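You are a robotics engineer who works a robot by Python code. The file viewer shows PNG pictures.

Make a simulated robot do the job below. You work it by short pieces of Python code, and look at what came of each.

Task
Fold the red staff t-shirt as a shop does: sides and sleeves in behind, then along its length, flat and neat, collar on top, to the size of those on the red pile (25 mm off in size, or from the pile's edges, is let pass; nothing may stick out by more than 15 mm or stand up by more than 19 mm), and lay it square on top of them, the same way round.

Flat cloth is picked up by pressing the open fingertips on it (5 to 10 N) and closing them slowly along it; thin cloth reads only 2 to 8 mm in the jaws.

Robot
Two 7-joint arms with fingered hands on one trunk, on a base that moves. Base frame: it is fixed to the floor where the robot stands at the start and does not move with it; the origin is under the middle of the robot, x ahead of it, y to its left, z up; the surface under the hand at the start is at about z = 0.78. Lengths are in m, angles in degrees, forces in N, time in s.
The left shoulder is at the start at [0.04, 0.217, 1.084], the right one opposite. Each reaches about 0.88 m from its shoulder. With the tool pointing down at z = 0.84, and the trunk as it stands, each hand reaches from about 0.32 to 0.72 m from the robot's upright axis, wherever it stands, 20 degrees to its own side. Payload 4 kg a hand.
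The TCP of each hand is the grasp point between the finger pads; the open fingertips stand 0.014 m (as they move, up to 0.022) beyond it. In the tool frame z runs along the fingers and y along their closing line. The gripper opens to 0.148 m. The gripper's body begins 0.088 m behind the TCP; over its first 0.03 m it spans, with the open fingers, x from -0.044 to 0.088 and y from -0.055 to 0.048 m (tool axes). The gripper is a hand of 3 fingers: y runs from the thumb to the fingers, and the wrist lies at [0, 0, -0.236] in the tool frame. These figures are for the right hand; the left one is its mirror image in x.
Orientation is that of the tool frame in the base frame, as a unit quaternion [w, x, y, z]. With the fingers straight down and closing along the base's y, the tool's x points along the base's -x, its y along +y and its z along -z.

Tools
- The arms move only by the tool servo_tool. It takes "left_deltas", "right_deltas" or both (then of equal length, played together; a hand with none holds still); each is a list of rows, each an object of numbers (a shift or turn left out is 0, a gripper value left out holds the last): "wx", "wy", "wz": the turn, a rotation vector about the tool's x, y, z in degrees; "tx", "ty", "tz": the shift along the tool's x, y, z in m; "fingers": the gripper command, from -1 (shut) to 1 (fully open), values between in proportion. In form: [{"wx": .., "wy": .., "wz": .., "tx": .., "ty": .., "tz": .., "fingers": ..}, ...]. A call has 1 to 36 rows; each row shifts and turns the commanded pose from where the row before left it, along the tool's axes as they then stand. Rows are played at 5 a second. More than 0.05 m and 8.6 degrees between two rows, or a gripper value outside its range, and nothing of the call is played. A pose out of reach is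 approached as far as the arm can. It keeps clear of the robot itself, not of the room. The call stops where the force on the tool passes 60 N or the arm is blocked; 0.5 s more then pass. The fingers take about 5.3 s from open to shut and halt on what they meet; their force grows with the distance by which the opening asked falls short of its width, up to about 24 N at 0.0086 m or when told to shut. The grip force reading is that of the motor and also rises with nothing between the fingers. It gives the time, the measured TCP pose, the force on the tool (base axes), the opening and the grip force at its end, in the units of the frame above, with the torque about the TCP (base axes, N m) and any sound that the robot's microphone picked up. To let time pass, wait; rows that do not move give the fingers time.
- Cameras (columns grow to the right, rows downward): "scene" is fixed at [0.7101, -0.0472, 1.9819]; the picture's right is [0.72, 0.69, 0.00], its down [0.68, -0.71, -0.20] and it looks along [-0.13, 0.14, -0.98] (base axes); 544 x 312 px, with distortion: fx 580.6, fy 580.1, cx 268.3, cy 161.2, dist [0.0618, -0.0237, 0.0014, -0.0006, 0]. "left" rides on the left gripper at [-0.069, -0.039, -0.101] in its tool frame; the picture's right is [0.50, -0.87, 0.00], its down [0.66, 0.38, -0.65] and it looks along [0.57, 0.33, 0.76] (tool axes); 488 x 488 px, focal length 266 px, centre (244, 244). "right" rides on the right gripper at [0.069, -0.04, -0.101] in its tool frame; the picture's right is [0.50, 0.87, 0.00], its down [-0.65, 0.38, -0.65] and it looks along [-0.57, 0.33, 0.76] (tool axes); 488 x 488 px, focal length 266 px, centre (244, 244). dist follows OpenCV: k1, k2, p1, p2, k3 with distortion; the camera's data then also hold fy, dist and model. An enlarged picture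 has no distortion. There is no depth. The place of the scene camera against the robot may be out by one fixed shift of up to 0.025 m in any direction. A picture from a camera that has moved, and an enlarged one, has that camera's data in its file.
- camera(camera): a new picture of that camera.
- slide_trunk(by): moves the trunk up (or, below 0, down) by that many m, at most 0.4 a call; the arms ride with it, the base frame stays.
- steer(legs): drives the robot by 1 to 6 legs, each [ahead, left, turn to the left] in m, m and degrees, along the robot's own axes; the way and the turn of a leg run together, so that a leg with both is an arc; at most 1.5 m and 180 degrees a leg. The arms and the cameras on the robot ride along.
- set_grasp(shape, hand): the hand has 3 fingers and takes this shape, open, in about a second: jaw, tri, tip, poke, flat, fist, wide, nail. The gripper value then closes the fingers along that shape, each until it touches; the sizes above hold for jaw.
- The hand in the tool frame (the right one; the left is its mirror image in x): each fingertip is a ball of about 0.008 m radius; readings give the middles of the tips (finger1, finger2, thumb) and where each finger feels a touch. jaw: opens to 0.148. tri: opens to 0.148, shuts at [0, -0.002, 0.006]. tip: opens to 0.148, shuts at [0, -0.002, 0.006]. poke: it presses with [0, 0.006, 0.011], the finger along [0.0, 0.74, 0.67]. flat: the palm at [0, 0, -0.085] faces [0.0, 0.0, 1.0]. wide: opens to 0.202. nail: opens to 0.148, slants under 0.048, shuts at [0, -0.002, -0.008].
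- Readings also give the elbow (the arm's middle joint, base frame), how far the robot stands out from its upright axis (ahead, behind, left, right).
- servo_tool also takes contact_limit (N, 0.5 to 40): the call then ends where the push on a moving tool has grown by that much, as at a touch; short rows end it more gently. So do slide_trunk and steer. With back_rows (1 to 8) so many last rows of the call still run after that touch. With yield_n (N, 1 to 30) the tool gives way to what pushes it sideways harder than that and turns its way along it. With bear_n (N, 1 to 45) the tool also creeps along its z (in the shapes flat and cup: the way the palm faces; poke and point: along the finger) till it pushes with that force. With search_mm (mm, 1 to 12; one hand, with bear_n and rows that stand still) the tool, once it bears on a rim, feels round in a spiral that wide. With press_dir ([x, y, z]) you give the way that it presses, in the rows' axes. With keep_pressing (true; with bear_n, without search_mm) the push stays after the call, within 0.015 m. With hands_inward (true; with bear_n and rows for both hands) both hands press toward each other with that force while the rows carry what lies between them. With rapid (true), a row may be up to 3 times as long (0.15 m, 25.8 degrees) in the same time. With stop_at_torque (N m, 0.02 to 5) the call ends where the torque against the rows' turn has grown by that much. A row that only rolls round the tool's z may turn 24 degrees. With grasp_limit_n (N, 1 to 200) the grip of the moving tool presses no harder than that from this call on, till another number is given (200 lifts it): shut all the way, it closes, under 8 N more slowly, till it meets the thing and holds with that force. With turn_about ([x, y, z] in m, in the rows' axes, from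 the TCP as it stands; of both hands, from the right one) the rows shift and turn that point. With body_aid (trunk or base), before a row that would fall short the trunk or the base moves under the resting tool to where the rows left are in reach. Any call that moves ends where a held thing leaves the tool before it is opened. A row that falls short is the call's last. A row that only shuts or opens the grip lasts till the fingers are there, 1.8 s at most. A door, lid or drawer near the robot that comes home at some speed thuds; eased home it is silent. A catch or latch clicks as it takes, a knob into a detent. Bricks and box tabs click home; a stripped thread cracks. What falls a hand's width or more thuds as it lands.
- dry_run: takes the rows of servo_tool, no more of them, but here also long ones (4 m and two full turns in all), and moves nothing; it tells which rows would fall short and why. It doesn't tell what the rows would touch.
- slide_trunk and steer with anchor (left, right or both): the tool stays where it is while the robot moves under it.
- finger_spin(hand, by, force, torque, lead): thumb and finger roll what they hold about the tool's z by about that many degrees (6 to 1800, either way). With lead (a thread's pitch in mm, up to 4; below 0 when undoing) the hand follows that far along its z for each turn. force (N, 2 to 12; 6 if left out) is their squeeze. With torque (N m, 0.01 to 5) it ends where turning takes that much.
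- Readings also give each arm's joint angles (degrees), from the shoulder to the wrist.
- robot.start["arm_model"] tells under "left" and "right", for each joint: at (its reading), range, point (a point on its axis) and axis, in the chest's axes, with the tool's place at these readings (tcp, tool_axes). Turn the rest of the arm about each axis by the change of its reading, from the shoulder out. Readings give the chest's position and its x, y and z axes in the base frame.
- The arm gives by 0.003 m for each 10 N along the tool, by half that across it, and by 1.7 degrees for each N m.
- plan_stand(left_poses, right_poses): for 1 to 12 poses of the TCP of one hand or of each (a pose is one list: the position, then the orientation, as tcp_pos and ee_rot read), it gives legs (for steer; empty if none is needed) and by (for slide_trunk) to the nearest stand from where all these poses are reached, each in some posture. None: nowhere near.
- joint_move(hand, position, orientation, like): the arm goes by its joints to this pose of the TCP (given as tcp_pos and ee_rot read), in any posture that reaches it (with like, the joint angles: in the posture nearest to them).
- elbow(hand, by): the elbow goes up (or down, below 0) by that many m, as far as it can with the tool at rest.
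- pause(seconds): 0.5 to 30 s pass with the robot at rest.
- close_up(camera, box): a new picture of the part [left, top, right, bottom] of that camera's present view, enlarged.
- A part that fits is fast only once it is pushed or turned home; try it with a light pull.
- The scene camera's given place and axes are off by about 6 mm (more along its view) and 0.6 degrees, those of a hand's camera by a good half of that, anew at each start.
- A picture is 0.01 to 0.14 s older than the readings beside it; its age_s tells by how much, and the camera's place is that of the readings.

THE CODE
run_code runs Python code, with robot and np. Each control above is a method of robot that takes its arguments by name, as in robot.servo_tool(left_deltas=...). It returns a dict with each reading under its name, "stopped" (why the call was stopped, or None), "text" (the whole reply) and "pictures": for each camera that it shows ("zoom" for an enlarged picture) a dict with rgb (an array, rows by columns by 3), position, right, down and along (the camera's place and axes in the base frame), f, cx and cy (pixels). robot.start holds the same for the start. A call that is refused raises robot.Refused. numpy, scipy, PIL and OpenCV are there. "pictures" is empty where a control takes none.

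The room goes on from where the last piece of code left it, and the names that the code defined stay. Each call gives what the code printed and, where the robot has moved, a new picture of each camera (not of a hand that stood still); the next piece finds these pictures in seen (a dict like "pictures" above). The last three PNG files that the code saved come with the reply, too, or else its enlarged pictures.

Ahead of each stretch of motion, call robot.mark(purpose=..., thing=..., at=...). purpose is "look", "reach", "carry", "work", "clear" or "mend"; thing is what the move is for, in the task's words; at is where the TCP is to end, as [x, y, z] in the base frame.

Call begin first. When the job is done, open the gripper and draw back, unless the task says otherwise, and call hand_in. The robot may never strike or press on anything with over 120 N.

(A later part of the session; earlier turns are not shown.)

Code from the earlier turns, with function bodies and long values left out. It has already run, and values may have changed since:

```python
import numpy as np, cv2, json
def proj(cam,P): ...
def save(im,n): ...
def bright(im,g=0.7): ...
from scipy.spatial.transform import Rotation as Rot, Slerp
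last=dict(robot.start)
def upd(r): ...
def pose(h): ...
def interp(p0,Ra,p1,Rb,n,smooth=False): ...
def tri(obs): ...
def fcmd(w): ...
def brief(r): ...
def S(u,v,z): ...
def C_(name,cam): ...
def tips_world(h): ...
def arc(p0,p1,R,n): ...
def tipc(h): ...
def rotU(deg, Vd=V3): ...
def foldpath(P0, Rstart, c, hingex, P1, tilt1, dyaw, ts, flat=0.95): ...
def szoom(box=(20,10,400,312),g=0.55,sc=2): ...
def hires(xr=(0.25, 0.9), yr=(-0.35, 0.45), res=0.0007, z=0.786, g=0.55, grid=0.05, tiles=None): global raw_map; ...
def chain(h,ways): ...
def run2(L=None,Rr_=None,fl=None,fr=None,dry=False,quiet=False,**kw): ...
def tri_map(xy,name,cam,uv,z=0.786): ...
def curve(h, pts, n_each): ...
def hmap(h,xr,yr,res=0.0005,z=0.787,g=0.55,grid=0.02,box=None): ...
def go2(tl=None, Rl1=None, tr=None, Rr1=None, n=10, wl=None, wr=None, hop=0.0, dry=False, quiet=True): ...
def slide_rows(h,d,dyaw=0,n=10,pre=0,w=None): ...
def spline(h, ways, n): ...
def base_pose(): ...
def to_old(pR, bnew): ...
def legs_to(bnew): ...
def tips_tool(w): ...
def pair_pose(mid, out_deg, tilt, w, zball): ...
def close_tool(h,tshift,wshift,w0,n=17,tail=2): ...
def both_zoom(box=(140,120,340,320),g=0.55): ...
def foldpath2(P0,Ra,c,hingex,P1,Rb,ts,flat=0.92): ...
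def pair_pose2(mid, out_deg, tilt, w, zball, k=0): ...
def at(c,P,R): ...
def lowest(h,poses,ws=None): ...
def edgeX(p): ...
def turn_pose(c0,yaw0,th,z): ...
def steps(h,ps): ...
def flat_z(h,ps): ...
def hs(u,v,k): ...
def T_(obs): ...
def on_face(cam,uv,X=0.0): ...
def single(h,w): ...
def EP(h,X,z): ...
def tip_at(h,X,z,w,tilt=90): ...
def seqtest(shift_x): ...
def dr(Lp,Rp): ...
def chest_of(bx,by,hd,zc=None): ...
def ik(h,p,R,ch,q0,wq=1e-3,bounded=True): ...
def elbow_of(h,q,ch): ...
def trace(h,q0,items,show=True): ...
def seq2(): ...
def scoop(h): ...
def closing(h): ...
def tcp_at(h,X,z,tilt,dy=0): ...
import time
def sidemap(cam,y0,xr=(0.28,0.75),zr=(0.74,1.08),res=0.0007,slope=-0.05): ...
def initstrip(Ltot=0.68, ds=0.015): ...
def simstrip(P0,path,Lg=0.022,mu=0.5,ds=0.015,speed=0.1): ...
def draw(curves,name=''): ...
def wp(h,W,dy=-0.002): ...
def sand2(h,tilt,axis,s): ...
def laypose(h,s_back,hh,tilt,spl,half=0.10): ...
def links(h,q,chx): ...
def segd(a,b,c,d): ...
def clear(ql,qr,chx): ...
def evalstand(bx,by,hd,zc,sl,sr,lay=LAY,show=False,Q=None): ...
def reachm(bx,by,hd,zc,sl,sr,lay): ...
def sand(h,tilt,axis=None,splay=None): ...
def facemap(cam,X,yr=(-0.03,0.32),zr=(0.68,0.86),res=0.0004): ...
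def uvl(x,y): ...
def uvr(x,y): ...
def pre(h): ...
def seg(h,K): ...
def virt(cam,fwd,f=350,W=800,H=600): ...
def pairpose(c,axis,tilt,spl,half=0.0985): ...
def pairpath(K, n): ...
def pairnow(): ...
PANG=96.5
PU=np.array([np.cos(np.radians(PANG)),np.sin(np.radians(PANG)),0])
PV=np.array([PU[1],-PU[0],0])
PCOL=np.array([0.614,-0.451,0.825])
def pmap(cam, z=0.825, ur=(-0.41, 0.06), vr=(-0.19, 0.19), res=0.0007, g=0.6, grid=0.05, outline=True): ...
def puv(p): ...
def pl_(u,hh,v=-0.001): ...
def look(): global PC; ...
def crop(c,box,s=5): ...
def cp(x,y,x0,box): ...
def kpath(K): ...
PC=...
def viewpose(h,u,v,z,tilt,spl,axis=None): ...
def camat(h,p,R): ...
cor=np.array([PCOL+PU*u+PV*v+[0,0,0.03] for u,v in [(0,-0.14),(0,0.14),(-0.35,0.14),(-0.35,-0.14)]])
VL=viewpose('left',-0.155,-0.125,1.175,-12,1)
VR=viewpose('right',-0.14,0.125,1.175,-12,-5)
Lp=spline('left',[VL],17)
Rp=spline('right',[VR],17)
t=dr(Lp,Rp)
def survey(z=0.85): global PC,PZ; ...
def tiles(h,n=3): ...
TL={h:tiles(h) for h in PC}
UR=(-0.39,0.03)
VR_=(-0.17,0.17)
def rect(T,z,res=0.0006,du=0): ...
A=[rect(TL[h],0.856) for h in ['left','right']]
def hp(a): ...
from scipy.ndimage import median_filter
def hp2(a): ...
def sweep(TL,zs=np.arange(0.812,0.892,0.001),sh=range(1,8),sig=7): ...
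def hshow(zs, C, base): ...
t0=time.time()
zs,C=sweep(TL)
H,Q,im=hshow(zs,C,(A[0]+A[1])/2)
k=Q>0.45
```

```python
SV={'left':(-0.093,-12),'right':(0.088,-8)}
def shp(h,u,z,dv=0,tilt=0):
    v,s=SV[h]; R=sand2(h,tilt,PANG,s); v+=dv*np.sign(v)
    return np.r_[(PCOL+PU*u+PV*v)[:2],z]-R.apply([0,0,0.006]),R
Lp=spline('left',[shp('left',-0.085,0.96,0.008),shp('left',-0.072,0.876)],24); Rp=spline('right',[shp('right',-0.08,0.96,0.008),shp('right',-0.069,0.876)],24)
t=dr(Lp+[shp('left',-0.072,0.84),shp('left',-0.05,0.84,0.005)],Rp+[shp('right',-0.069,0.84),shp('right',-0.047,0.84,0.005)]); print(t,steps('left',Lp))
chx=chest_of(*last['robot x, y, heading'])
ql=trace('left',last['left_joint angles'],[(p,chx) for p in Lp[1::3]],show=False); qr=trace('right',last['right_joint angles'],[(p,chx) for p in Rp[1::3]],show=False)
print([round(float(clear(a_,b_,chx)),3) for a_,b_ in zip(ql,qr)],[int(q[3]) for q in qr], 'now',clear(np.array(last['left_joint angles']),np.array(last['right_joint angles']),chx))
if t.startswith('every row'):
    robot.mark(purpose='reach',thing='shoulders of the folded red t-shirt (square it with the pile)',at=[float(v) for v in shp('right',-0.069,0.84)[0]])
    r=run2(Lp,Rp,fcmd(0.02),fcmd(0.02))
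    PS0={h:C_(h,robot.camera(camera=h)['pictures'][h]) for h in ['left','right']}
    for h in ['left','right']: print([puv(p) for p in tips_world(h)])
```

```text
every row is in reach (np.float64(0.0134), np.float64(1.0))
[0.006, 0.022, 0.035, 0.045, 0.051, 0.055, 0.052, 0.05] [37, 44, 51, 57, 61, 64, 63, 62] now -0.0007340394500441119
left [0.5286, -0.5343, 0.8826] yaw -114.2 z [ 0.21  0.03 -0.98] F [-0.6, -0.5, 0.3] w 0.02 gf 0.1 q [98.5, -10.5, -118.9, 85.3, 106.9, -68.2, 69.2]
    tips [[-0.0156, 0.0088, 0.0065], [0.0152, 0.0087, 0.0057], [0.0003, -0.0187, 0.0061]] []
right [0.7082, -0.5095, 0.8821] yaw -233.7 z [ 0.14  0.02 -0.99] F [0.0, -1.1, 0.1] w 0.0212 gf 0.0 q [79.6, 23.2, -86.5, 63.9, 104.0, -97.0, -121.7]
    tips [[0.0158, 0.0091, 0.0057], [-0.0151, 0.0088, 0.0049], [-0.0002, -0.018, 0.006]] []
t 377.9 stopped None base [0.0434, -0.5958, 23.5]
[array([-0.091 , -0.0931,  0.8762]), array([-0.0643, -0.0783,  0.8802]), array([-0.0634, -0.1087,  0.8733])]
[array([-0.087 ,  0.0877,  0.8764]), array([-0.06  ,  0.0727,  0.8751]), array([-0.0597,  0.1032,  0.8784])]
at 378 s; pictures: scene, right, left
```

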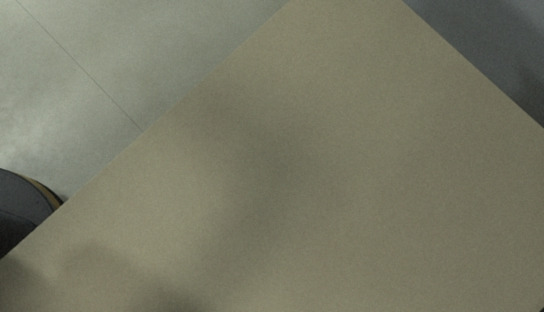

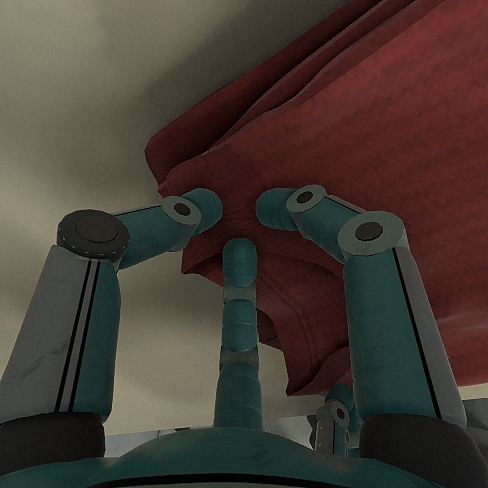

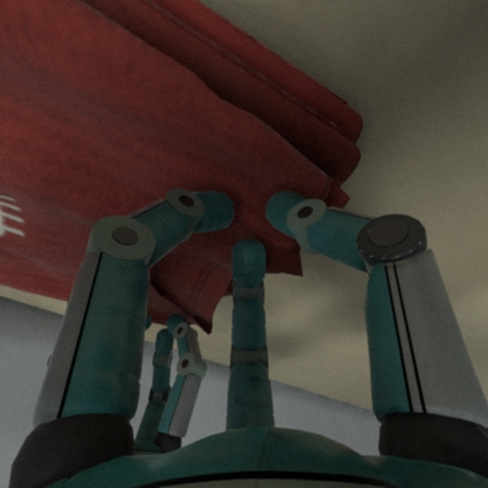

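```python
robot.mark(purpose='work',thing='shoulders of the folded red t-shirt (square it with the pile)',at=[float(v) for v in shp('right',-0.05,0.845)[0]])
Lp=chain('left',[shp('left',-0.072,0.849)+(4,)]); Rp=chain('right',[shp('right',-0.069,0.849)+(4,)])
r=run2(Lp,Rp,contact_limit=3.5)
dl=PU*0.011-PV*0.002; dr_=PU*0.011+PV*0.002
r=upd(robot.servo_tool(left_deltas=slide_rows('left',dl,0,5,pre=6),right_deltas=slide_rows('right',dr_,0,5,pre=6),bear_n=3,keep_pressing=True)); brief(r)
for h in ['left','right']: print([puv(p) for p in tips_world(h)])
PS1={h:C_(h,robot.camera(camera=h)['pictures'][h]) for h in ['left','right']}
save(np.vstack([np.hstack([pmap(P[h],z=0.845,ur=(-0.26,0.03),res=0.0006) for h in ['left','right']]) for P in (PS0,PS1)]),'a.png')
```

```text
left [0.5287, -0.5332, 0.8545] yaw -114.2 z [ 0.21  0.03 -0.98] F [-0.1, -0.2, 0.8] w 0.02 gf 0.1 q [95.1, -11.0, -120.5, 83.5, 103.7, -66.7, 69.2]
    tips [[-0.0156, 0.0088, 0.0065], [0.0152, 0.0087, 0.0057], [0.0003, -0.0187, 0.0061]] []
right [0.7086, -0.5095, 0.8553] yaw -233.1 z [ 0.14  0.02 -0.99] F [-0.2, -1.0, 0.6] w 0.0212 gf 0.1 q [76.8, 22.4, -86.1, 61.7, 101.1, -94.1, -124.5]
    tips [[0.0158, 0.0091, 0.0057], [-0.0151, 0.0088, 0.0049], [-0.0002, -0.018, 0.006]] []
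t 379.6 stopped None base [0.0434, -0.5958, 23.5]
left [0.5267, -0.5229, 0.8497] yaw -114.2 z [ 0.21  0.02 -0.98] F [0.1, -0.8, 0.8] w 0.0202 gf 0.0 q [94.7, -9.6, -120.9, 84.6, 102.4, -66.1, 69.2]
    tips [[-0.0162, 0.0088, 0.0066], [0.0152, 0.0087, 0.0057], [0.0003, -0.0187, 0.0061]] []
right [0.7096, -0.4986, 0.8502] yaw -233.2 z [ 0.14  0.02 -0.99] F [-0.3, -1.5, 0.3] w 0.0205 gf 0.0 q [76.4, 20.2, -85.8, 58.7, 100.5, -93.5, -125.5]
    tips [[0.0158, 0.0091, 0.0057], [-0.0151, 0.0095, 0.0058], [-0.0002, -0.018, 0.006]] []
t 382.4 stopped None base [0.0434, -0.5958, 23.5]
[array([-0.08  , -0.094 ,  0.8432]), array([-0.0528, -0.0789,  0.8473]), array([-0.0519, -0.1093,  0.8404])]
[array([-0.0763,  0.0904,  0.8445]), array([-0.0498,  0.0747,  0.8423]), array([-0.0489,  0.1057,  0.8464])]
at 383 s; pictures: scene, right, left, a.png
```

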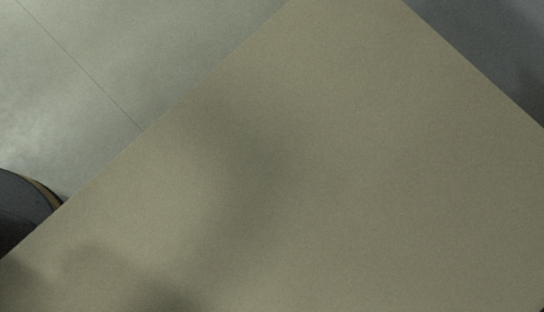

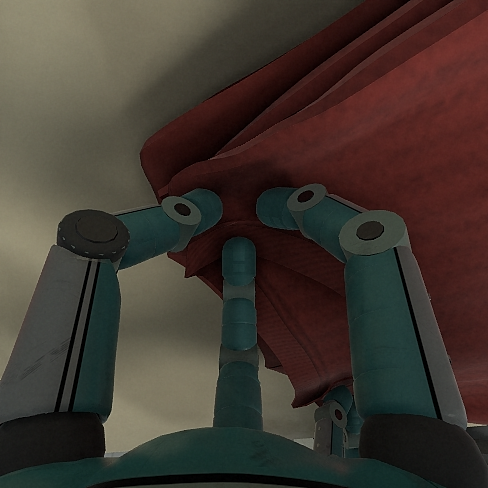

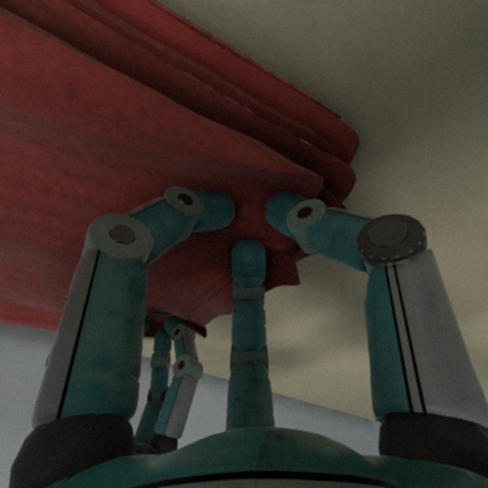

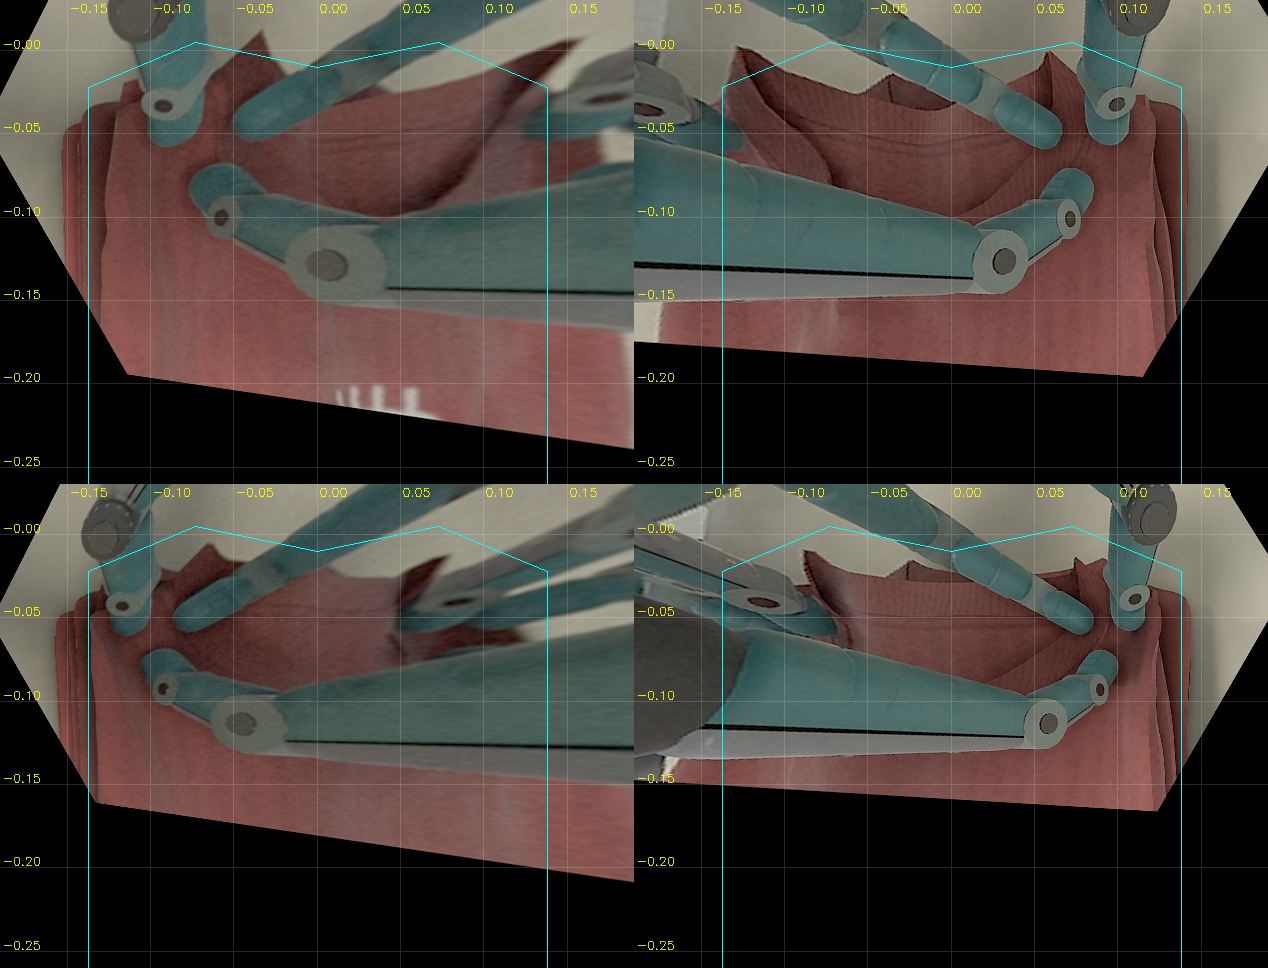

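```python
zz={h:C_(h,robot.close_up(camera=h,box=b)['pictures']['zoom']) for h,b in [('left',[160,130,390,360]),('right',[110,130,400,420])]}
save(np.hstack([cv2.resize(bright(zz[h]['rgb'],0.5),None,fx=1.5,fy=1.5,interpolation=cv2.INTER_CUBIC) for h in ['left','right']]),'a.png')
for nm,P,a,b in [('near tip before',PS0,(302,275),(287,394)),('far tip before',PS0,(211,333),(183,272)),('near tip',PS1,(300,283),(293,406)),('far tip',PS1,(207,336),(185,277))]:
    X,e=tri([(P['left'],a),(P['right'],b)]); print(nm,puv(X),e)
```

```text
near tip before [-0.0209 -0.0716  0.8752] [array([-1.2, -1.5]), array([-0.8,  1.2])]
far tip before [-0.0211  0.0734  0.8729] [array([-0.8, -1. ]), array([-1.6,  1.6])]
near tip [-0.0137 -0.0753  0.851 ] [array([-1.5, -1.9]), array([-1. ,  1.5])]
far tip [-0.0123  0.0738  0.844 ] [array([-0.4, -0.6]), array([-0.9,  0.9])]
at 385 s; pictures: a.png
```

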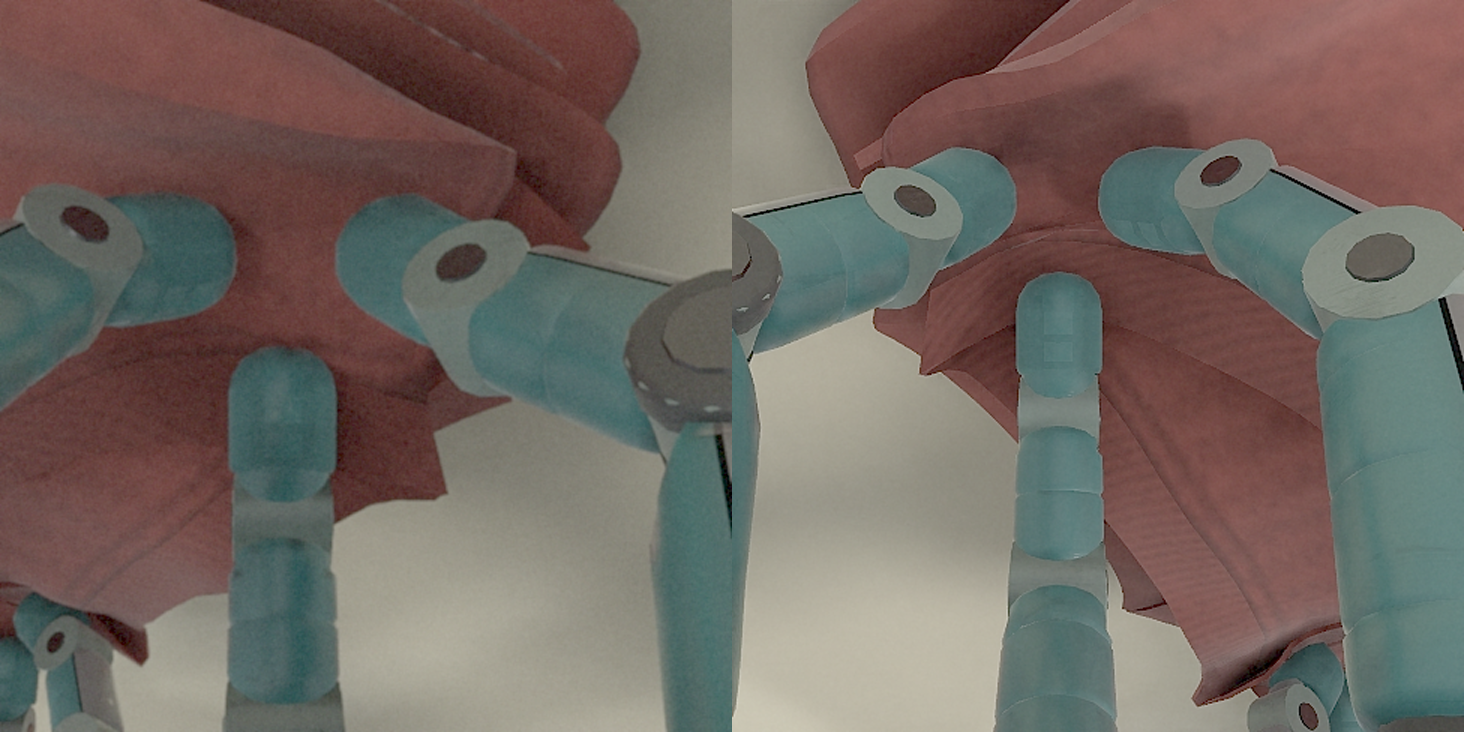

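```python
dl=PU*0.0125-PV*0.001; dr_=PU*0.0115+PV*0.003
r=upd(robot.servo_tool(left_deltas=slide_rows('left',dl,0,7,pre=0),right_deltas=slide_rows('right',dr_,0,7,pre=0),bear_n=3)); brief(r)
for h in ['left','right']: print([puv(p) for p in tips_world(h)])
PS2={h:C_(h,robot.camera(camera=h)['pictures'][h]) for h in ['left','right']}
save(np.vstack([np.hstack([pmap(P[h],z=0.84,ur=(-0.2,0.03),res=0.0006) for h in ['left','right']]) for P in (PS1,PS2)]),'a.png')
```

```text
left [0.5267, -0.5104, 0.8384] yaw -114.2 z [ 0.21  0.02 -0.98] F [-0.4, -2.2, 1.1] w 0.0202 gf 0.1 q [93.4, -8.1, -121.6, 84.7, 100.6, -65.3, 68.4]
    tips [[-0.0162, 0.0088, 0.0066], [0.0152, 0.0087, 0.0057], [0.0003, -0.0187, 0.0061]] []
right [0.7125, -0.4868, 0.8402] yaw -233.0 z [ 0.14  0.02 -0.99] F [0.1, -2.7, 1.2] w 0.0202 gf 0.1 q [75.6, 17.3, -85.3, 53.7, 99.4, -92.3, -128.0]
    tips [[0.0158, 0.0091, 0.0057], [-0.0152, 0.0085, 0.0053], [-0.0002, -0.018, 0.006]] []
t 389.2 stopped None base [0.0434, -0.5958, 23.5]
[array([-0.0676, -0.0926,  0.8319]), array([-0.0404, -0.0774,  0.836 ]), array([-0.0395, -0.1078,  0.8291])]
[array([-0.0649,  0.0947,  0.8345]), array([-0.0379,  0.0797,  0.8329]), array([-0.0375,  0.1099,  0.8364])]
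at 389 s; pictures: scene, right, left, a.png
```

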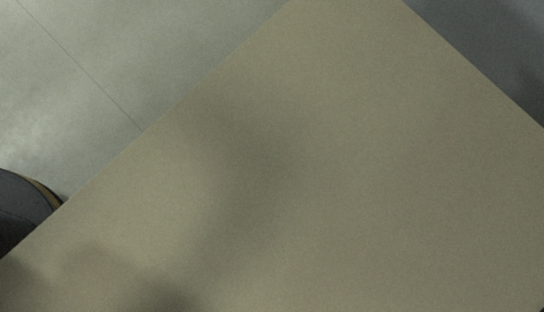

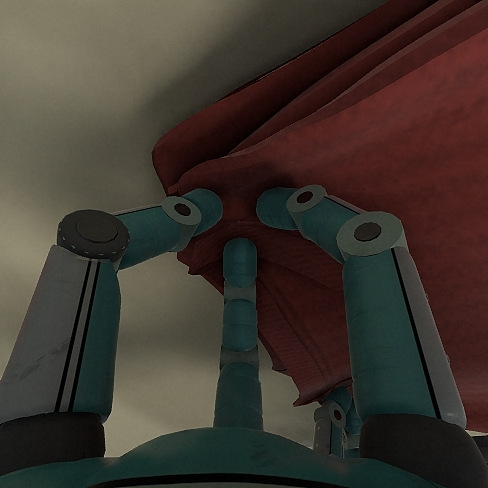

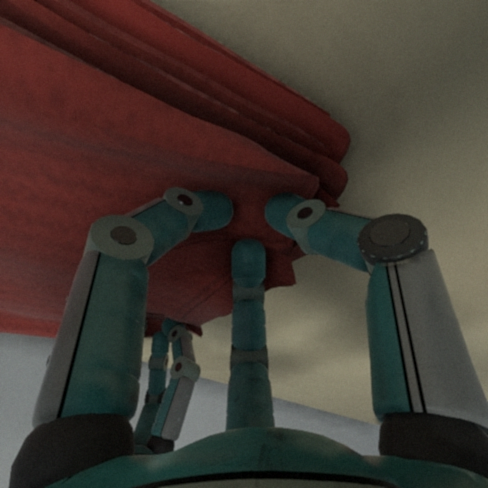

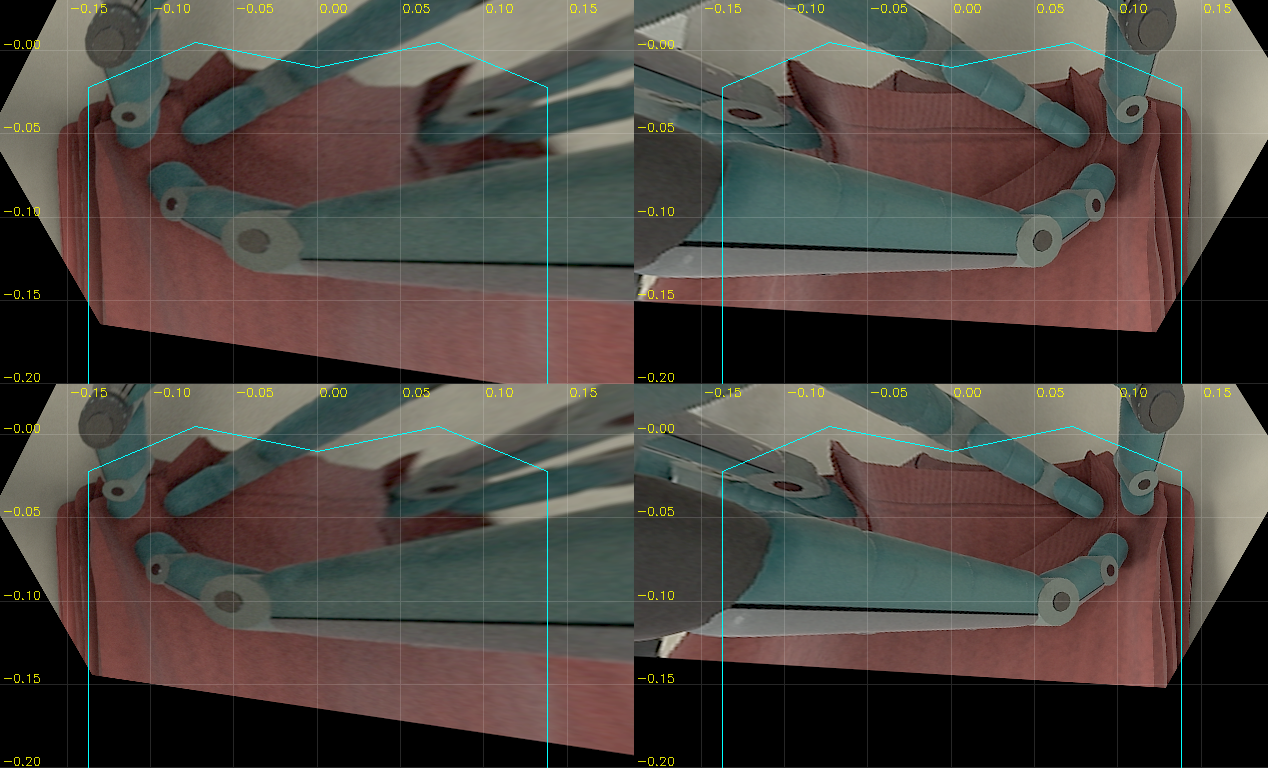

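```python
for nm,P,a,b in [('near tip',PS2,(295,283),(294,406)),('far tip',PS2,(202,335),(189,273))]:
    X,e=tri([(P['left'],a),(P['right'],b)]); print(nm,puv(X),e)
VL=viewpose('left',-0.15,-0.135,1.14,-13,-5); VR=viewpose('right',-0.16,0.115,1.16,-13,-6)
for h,V_ in [('left',VL),('right',VR)]: print(h,np.round(proj(camat(h,*V_),cor)),puv(camat(h,*V_)['position']))
def upto(h,V_):
    p,R=pose(h); q=p+[0,0,0.06]
    a=interp(p,R,q,R,5); sl=Slerp([0,1],Rot.concatenate([R,V_[1]])); out=[]
    for i in range(1,23):
        t=i/22; s=0.5*t+0.5*t*t*(3-2*t); s2=t*t*(3-2*t); out.append((q+(V_[0]-q)*np.array([s2,s2,s]),sl(s2)))
    return a+out
Lp,Rp=upto('left',VL),upto('right',VR); t=dr(Lp,Rp); print(t,steps('left',Lp))
ql=trace('left',last['left_joint angles'],[(p,chx) for p in Lp[2::3]],show=False); qr=trace('right',last['right_joint angles'],[(p,chx) for p in Rp[2::3]],show=False)
cl_=[round(float(clear(a_,b_,chx)),3) for a_,b_ in zip(ql,qr)]; print(cl_,[int(q[3]) for q in qr])
f=[fcmd(0.02)]*5+[1.0]*22
if t.startswith('every row') and min(cl_)>0.012:
    robot.mark(purpose='clear',thing='folded red t-shirt on the red pile',at=[float(v) for v in VR[0]])
    r=run2(Lp,Rp,f,f); survey(0.856)
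```

```text
near tip [-0.0032 -0.0722  0.8403] [array([-0.8, -1.1]), array([-0.6,  0.8])]
far tip [-0.0039  0.0784  0.8323] [array([-0.2, -0.3]), array([-0.5,  0.4])]
left [[386. 170.]
 [271. 276.]
 [115. 179.]
 [161.  -1.]] [-0.1675 -0.2127  1.2411]
right [[217. 299.]
 [116. 184.]
 [324.  45.]
 [377. 210.]] [-0.1745  0.1732  1.2739]
every row is in reach (np.float64(0.0156), np.float64(1.0))
[0.05, 0.051, 0.054, 0.057, 0.059, 0.057, 0.052, 0.037, 0.024] [55, 57, 58, 58, 57, 55, 50, 45, 41]
left [0.4982, -0.6136, 1.1393] yaw -111.8 z [ 0.11 -0.21 -0.97] F [-0.6, 0.4, 0.2] w 0.1474 gf 0.0 q [119.2, -8.1, -96.6, 80.2, 144.6, -84.4, 63.6]
    tips [[-0.0709, 0.0408, 0.0062], [0.0707, 0.0412, 0.006], [-0.0004, -0.0818, 0.0067]] []
right [0.7452, -0.5965, 1.1601] yaw -232.7 z [ 0.13 -0.21 -0.97] F [0.1, -0.7, -0.2] w 0.1472 gf 0.0 q [107.6, 19.5, -90.7, 44.2, 137.0, -139.5, -119.0]
    tips [[0.0707, 0.0419, 0.0058], [-0.071, 0.0409, 0.0057], [0.0003, -0.0816, 0.006]] []
t 398.4 stopped None base [0.0434, -0.5958, 23.5]
at 398 s; pictures: scene, right, left, a.png, b.png
```

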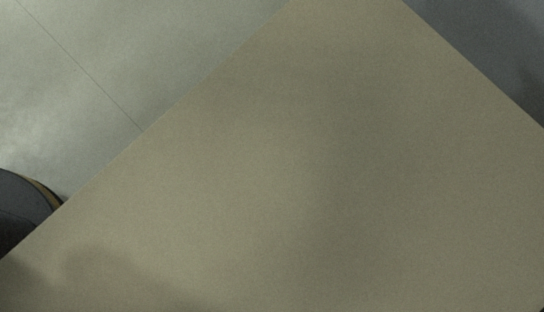

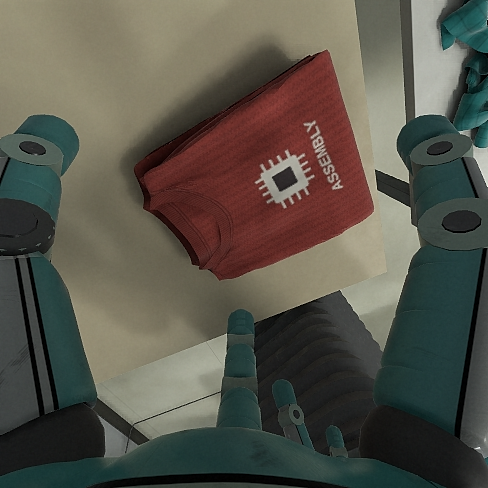

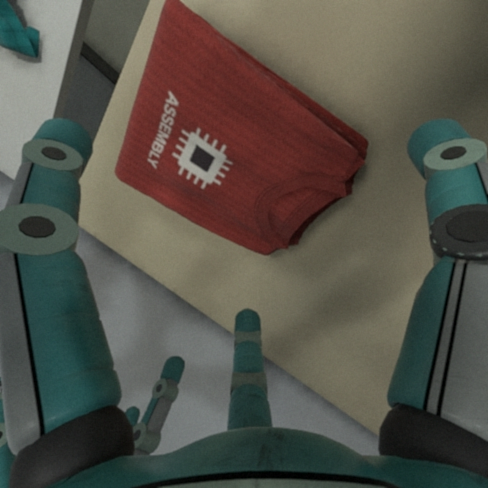

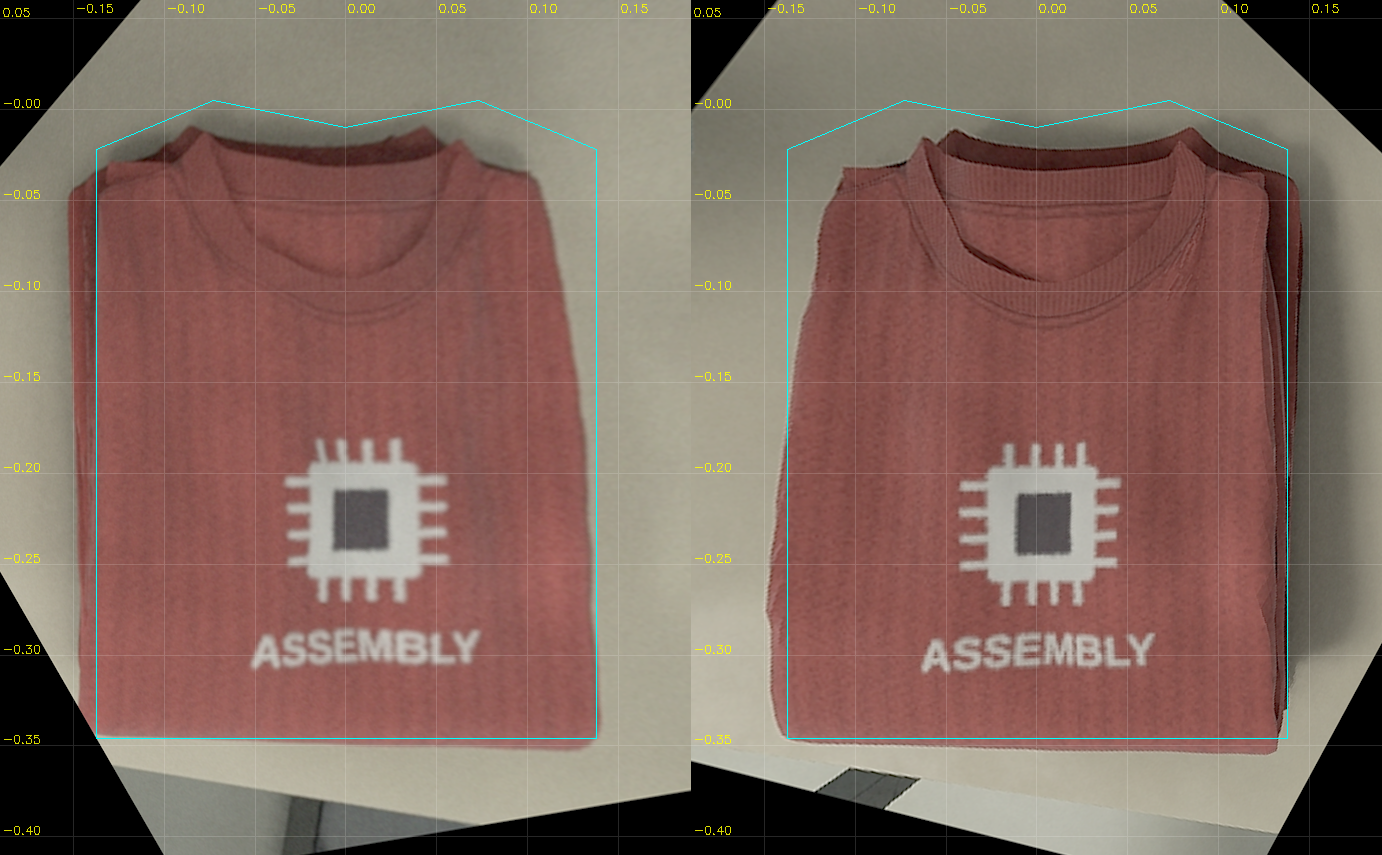

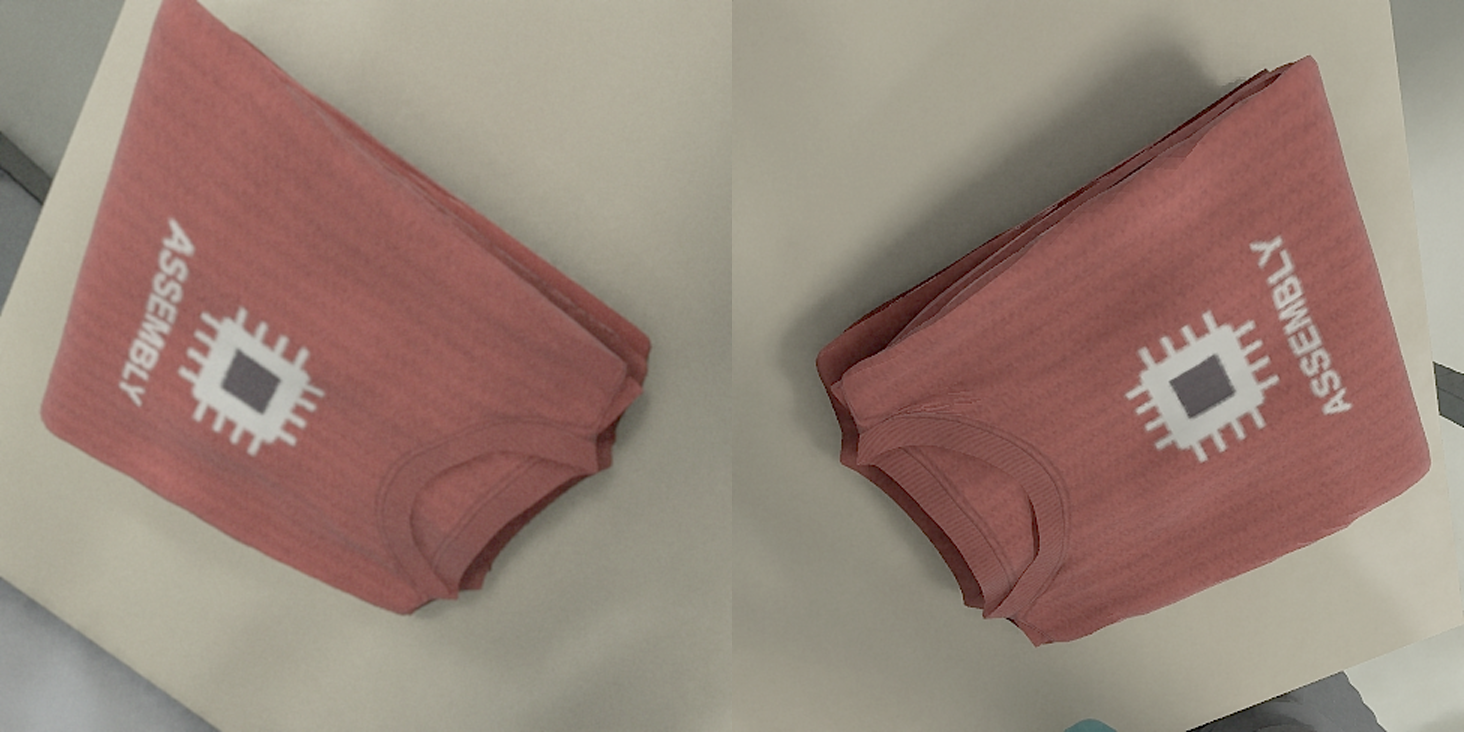

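```python
for nm,a,b in [('near tip',(597,471),(986,618)),('far tip',(456,599),(858,465)),('near hem corner',(643,386),(1037,646)),('pile near tip',(611,465),(964,604)),('pile far tip',(483,588),(841,463)),('chip',(251,382),(1204,386)),('far fold corner',(46,425),(1313,57)),('near fold corner',(172,-8),(1429,472)),('far shoulder',(408,613),(846,373)),('near shoulder',(626,370),(1062,641))]:
    X,e=tri([(PZ['left'],uvl(*a)),(PZ['right'],uvr(*b))]); print(nm,puv(X),e)
TL={h:tiles(h) for h in PC}
A=[rect(TL[h],0.85) for h in ['left','right']]
zs,C=sweep(TL); H,Q,im=hshow(zs,C,(A[0]+A[1])/2); save(im,'b.png')
save(np.hstack([bright(a.astype(np.uint8),0.55) for a in A]),'a.png')
k=Q>0.45; print(np.round((np.percentile(H[k],[5,25,50,75,95,99])-0.825)*1000))
```

```text
near tip [-0.0085 -0.0728  0.8402] [array([-1.5, -1.4]), array([-1.3,  1.2])]
far tip [-0.0111  0.0741  0.8404] [array([-0.2, -0.3]), array([-0.3,  0.3])]
near hem corner [-0.0218 -0.1261  0.8269] [array([-1.1, -1. ]), array([-0.9,  0.8])]
pile near tip [ 0.0099 -0.0701  0.8066] [array([-0.7, -0.7]), array([-0.7,  0.6])]
pile far tip [0.0114 0.0739 0.8059] [array([-0.6, -0.6]), array([-0.8,  0.7])]
chip [-0.2266  0.0053  0.8598] [array([-1.7, -1.1]), array([-1.8,  1. ])]
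far fold corner [-0.3466  0.1308  0.863 ] [array([-3.9, -1.5]), array([-5.3,  3. ])]
near fold corner [-0.343  -0.1432  0.8533] [array([-2.2, -1.7]), array([-1.7,  0.5])]
far shoulder [-0.033   0.1226  0.8266] [array([-3.6, -3.2]), array([-5.2,  4. ])]
near shoulder [-0.0412 -0.129   0.8345] [array([-2.8, -2.4]), array([-2.1,  1.8])]
[ 3. 25. 35. 40. 44. 58.]
at 398 s; pictures: b.png, a.png
```

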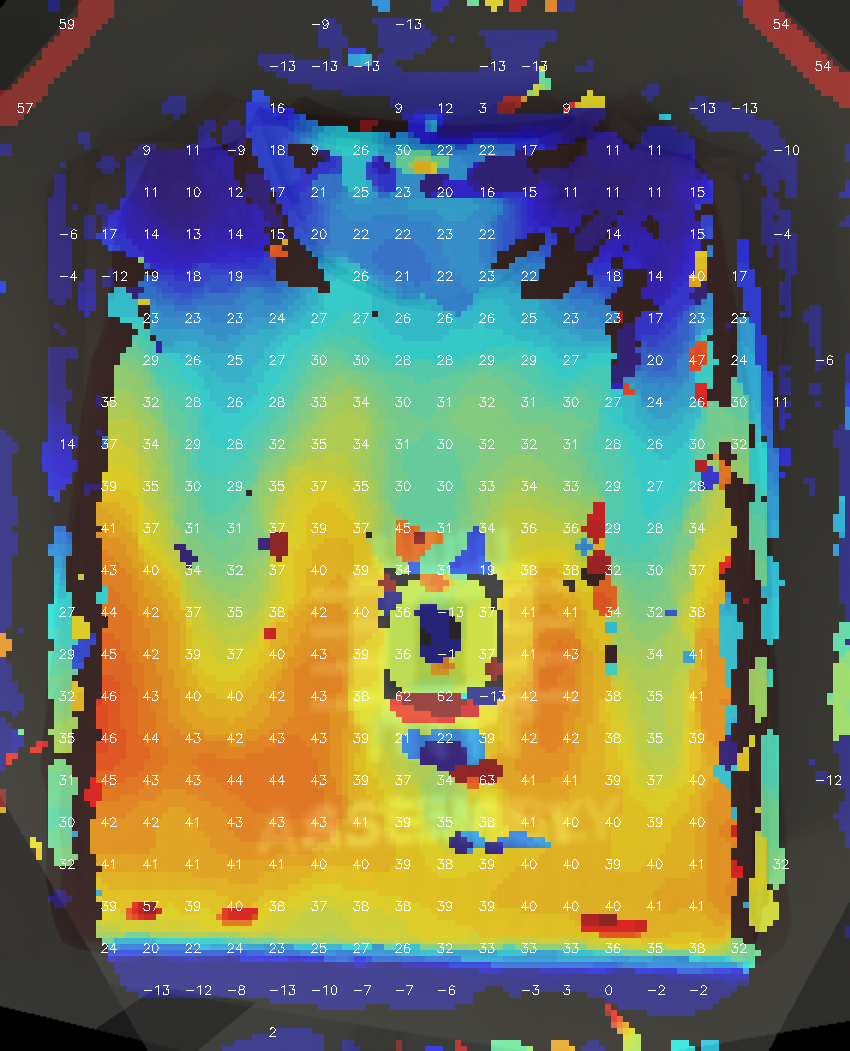

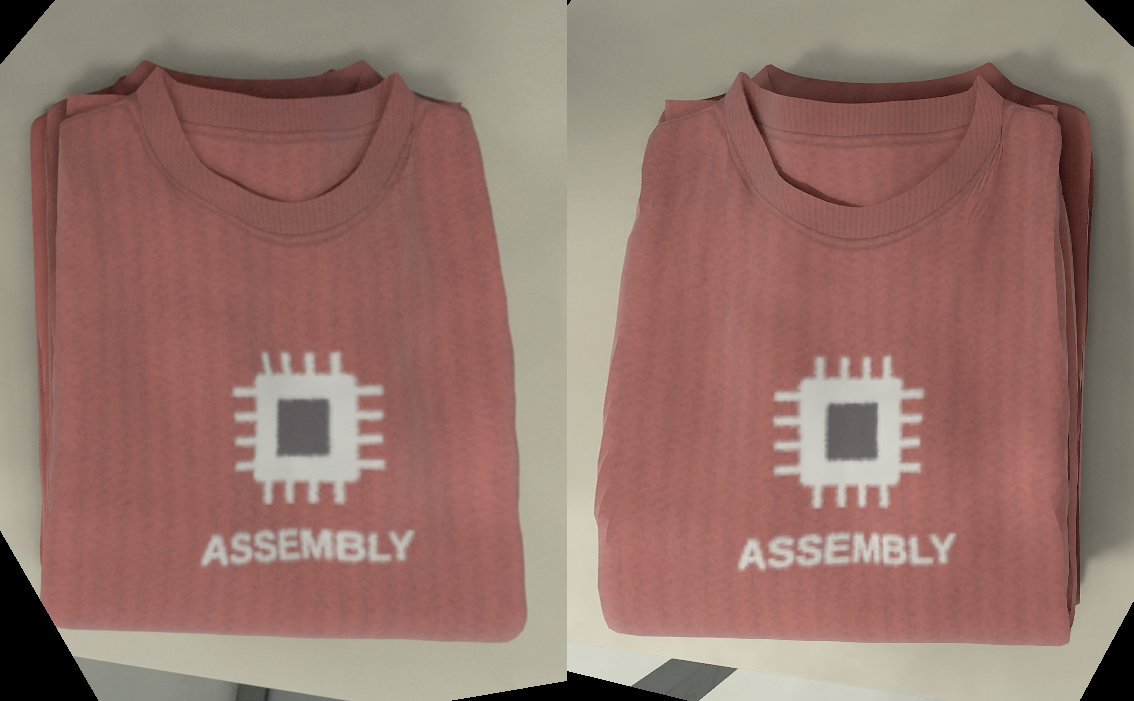

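```python
old={h:robot.close_up(camera=h,box=b)['pictures']['zoom']['rgb'] for h,b in [('left',[240,100,400,260]),('right',[110,130,270,290])]}
r=upd(robot.pause(seconds=6))
new={h:robot.close_up(camera=h,box=b)['pictures']['zoom']['rgb'] for h,b in [('left',[240,100,400,260]),('right',[110,130,270,290])]}
save(np.vstack([np.hstack([bright(d[h],0.55) for h in ['left','right']]) for d in (old,new)]),'a.png')
for h in old:
    fl_=cv2.calcOpticalFlowFarneback(cv2.cvtColor(old[h],cv2.COLOR_RGB2GRAY),cv2.cvtColor(new[h],cv2.COLOR_RGB2GRAY),None,0.5,3,31,3,7,1.5,0)
    print(h,np.round(np.percentile(np.linalg.norm(fl_,axis=2),[50,90,99]),2))
z1=robot.close_up(camera='left',box=[160,0,380,220])['pictures']['zoom']; z2=robot.close_up(camera='right',box=[130,20,340,230])['pictures']['zoom']
save(np.hstack([cv2.resize(bright(z['rgb'],0.5),None,fx=1.5,fy=1.5,interpolation=cv2.INTER_CUBIC) for z in (z1,z2)]),'b.png')
ui=UR[1]-np.arange(H.shape[0])*0.0024; vi=VR_[0]+np.arange(H.shape[1])*0.0024
m=((ui<-0.03)&(ui>-0.34))[:,None]&((vi>-0.125)&(vi<0.122))[None]
Hm=median_filter(H,7); print('packet only',np.round((np.percentile(Hm[m],[5,25,50,75,95,99])-0.825)*1000))
```

```text
left [0.04 0.28 0.42]
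right [0.07 0.33 0.49]
packet only [13. 26. 35. 40. 43. 45.]
at 404 s; pictures: scene, a.png, b.png
```

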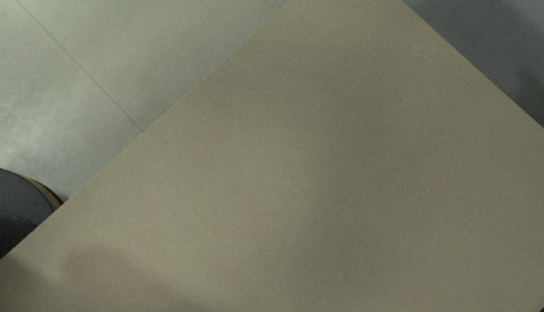

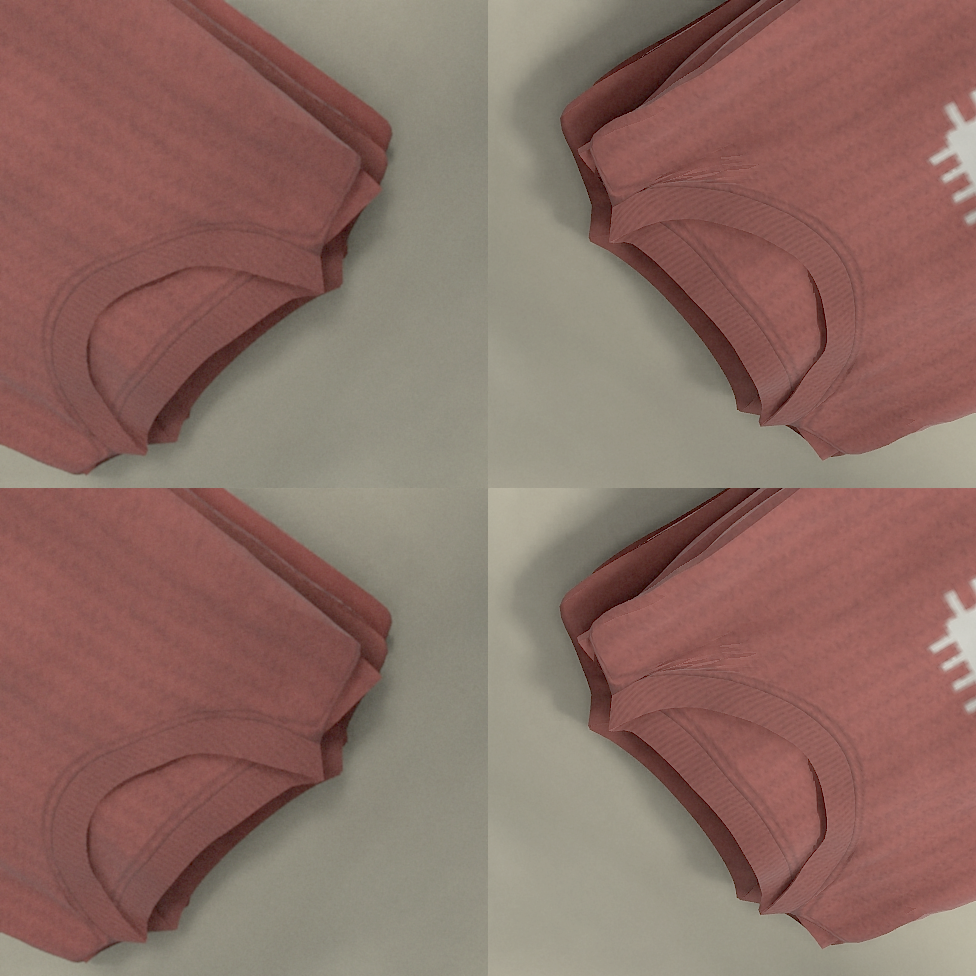

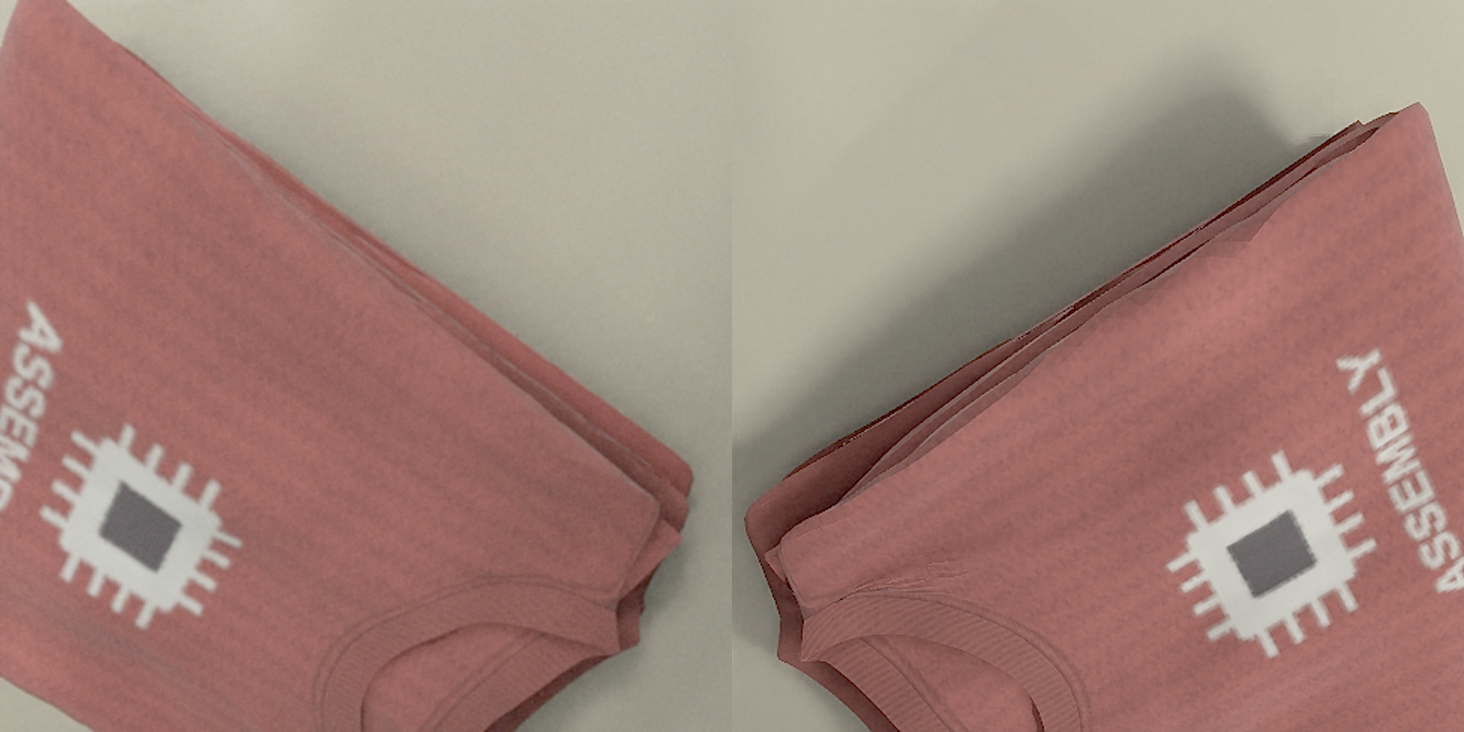

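```python
VL2=viewpose('left',0.01,-0.19,1.11,-33,-8)
print(np.round(proj(camat('left',*VL2),cor)),puv(camat('left',*VL2)['position']))
def patpose(u,v,z): return np.r_[(PCOL+PU*u+PV*v)[:2],z],sand2('right',0,PANG,0)
Lp=spline('left',[VL2],14)+[VL2]*6
Rp=spline('right',[(np.r_[(PCOL+PU*-0.245+PV*0.02)[:2],1.03],sand2('right',-5,PANG,-2)),patpose(-0.265,-0.068,0.895)],20)
t=dr(Lp+[VL2]*3,Rp+[patpose(-0.265,-0.068,0.83),patpose(-0.265,0.062,0.89),patpose(-0.265,0.062,0.83)]); print(t,steps('left',Lp),steps('right',Rp))
ql=trace('left',last['left_joint angles'],[(p,chx) for p in Lp[1::2]],show=False); qr=trace('right',last['right_joint angles'],[(p,chx) for p in Rp[1::2]],show=False)
cl_=[round(float(clear(a_,b_,chx)),3) for a_,b_ in zip(ql,qr)]; print(cl_,np.round(qr[-1]),np.round(ql[-1]))
if t.startswith('every row') and min(cl_)>0.012:
    robot.mark(purpose='reach',thing='fold end of the red t-shirt (pat it flat)',at=[float(v) for v in patpose(-0.265,-0.068,0.84)[0]])
    r=run2(Lp,Rp,1.0,fcmd(0.10))
    print([puv(p) for p in tips_world('right')])
```

```text
[[322. 176.]
 [227. 277.]
 [115. 158.]
 [149.   7.]] [ 0.0259 -0.2725  1.2075]
every row is in reach (np.float64(0.0146), np.float64(1.7)) (np.float64(0.0198), np.float64(1.0))
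[0.075, 0.123, 0.157, 0.174, 0.195, 0.212, 0.227, 0.223, 0.22, 0.217] [  75.   61.  -86.  110.  112. -102. -111.] [106.  31. -92. 116. 128. -66.  57.]
left [0.4229, -0.4631, 1.1102] yaw -105.7 z [ 0.2  -0.52 -0.83] F [-0.9, 0.4, -0.9] w 0.1474 gf 0.1 q [107.7, 30.5, -93.0, 116.7, 128.3, -64.8, 57.5]
    tips [[-0.0709, 0.0408, 0.0062], [0.0707, 0.0412, 0.006], [-0.0004, -0.0818, 0.0067]] []
right [0.5766, -0.7231, 0.8957] yaw -233.6 z [-0. -0. -1.] F [-0.6, -0.6, -0.1] w 0.0989 gf 0.0 q [75.0, 60.9, -84.1, 111.0, 112.9, -103.9, -110.3]
    tips [[0.0501, 0.029, 0.0063], [-0.0503, 0.0288, 0.0057], [0.0003, -0.0579, 0.0063]] []
t 409.4 stopped None base [0.0434, -0.5958, 23.5]
[array([-0.324 , -0.0681,  0.8897]), array([-0.2369, -0.118 ,  0.8899]), array([-0.2375, -0.0176,  0.8892])]
at 409 s; pictures: scene, right, left
```

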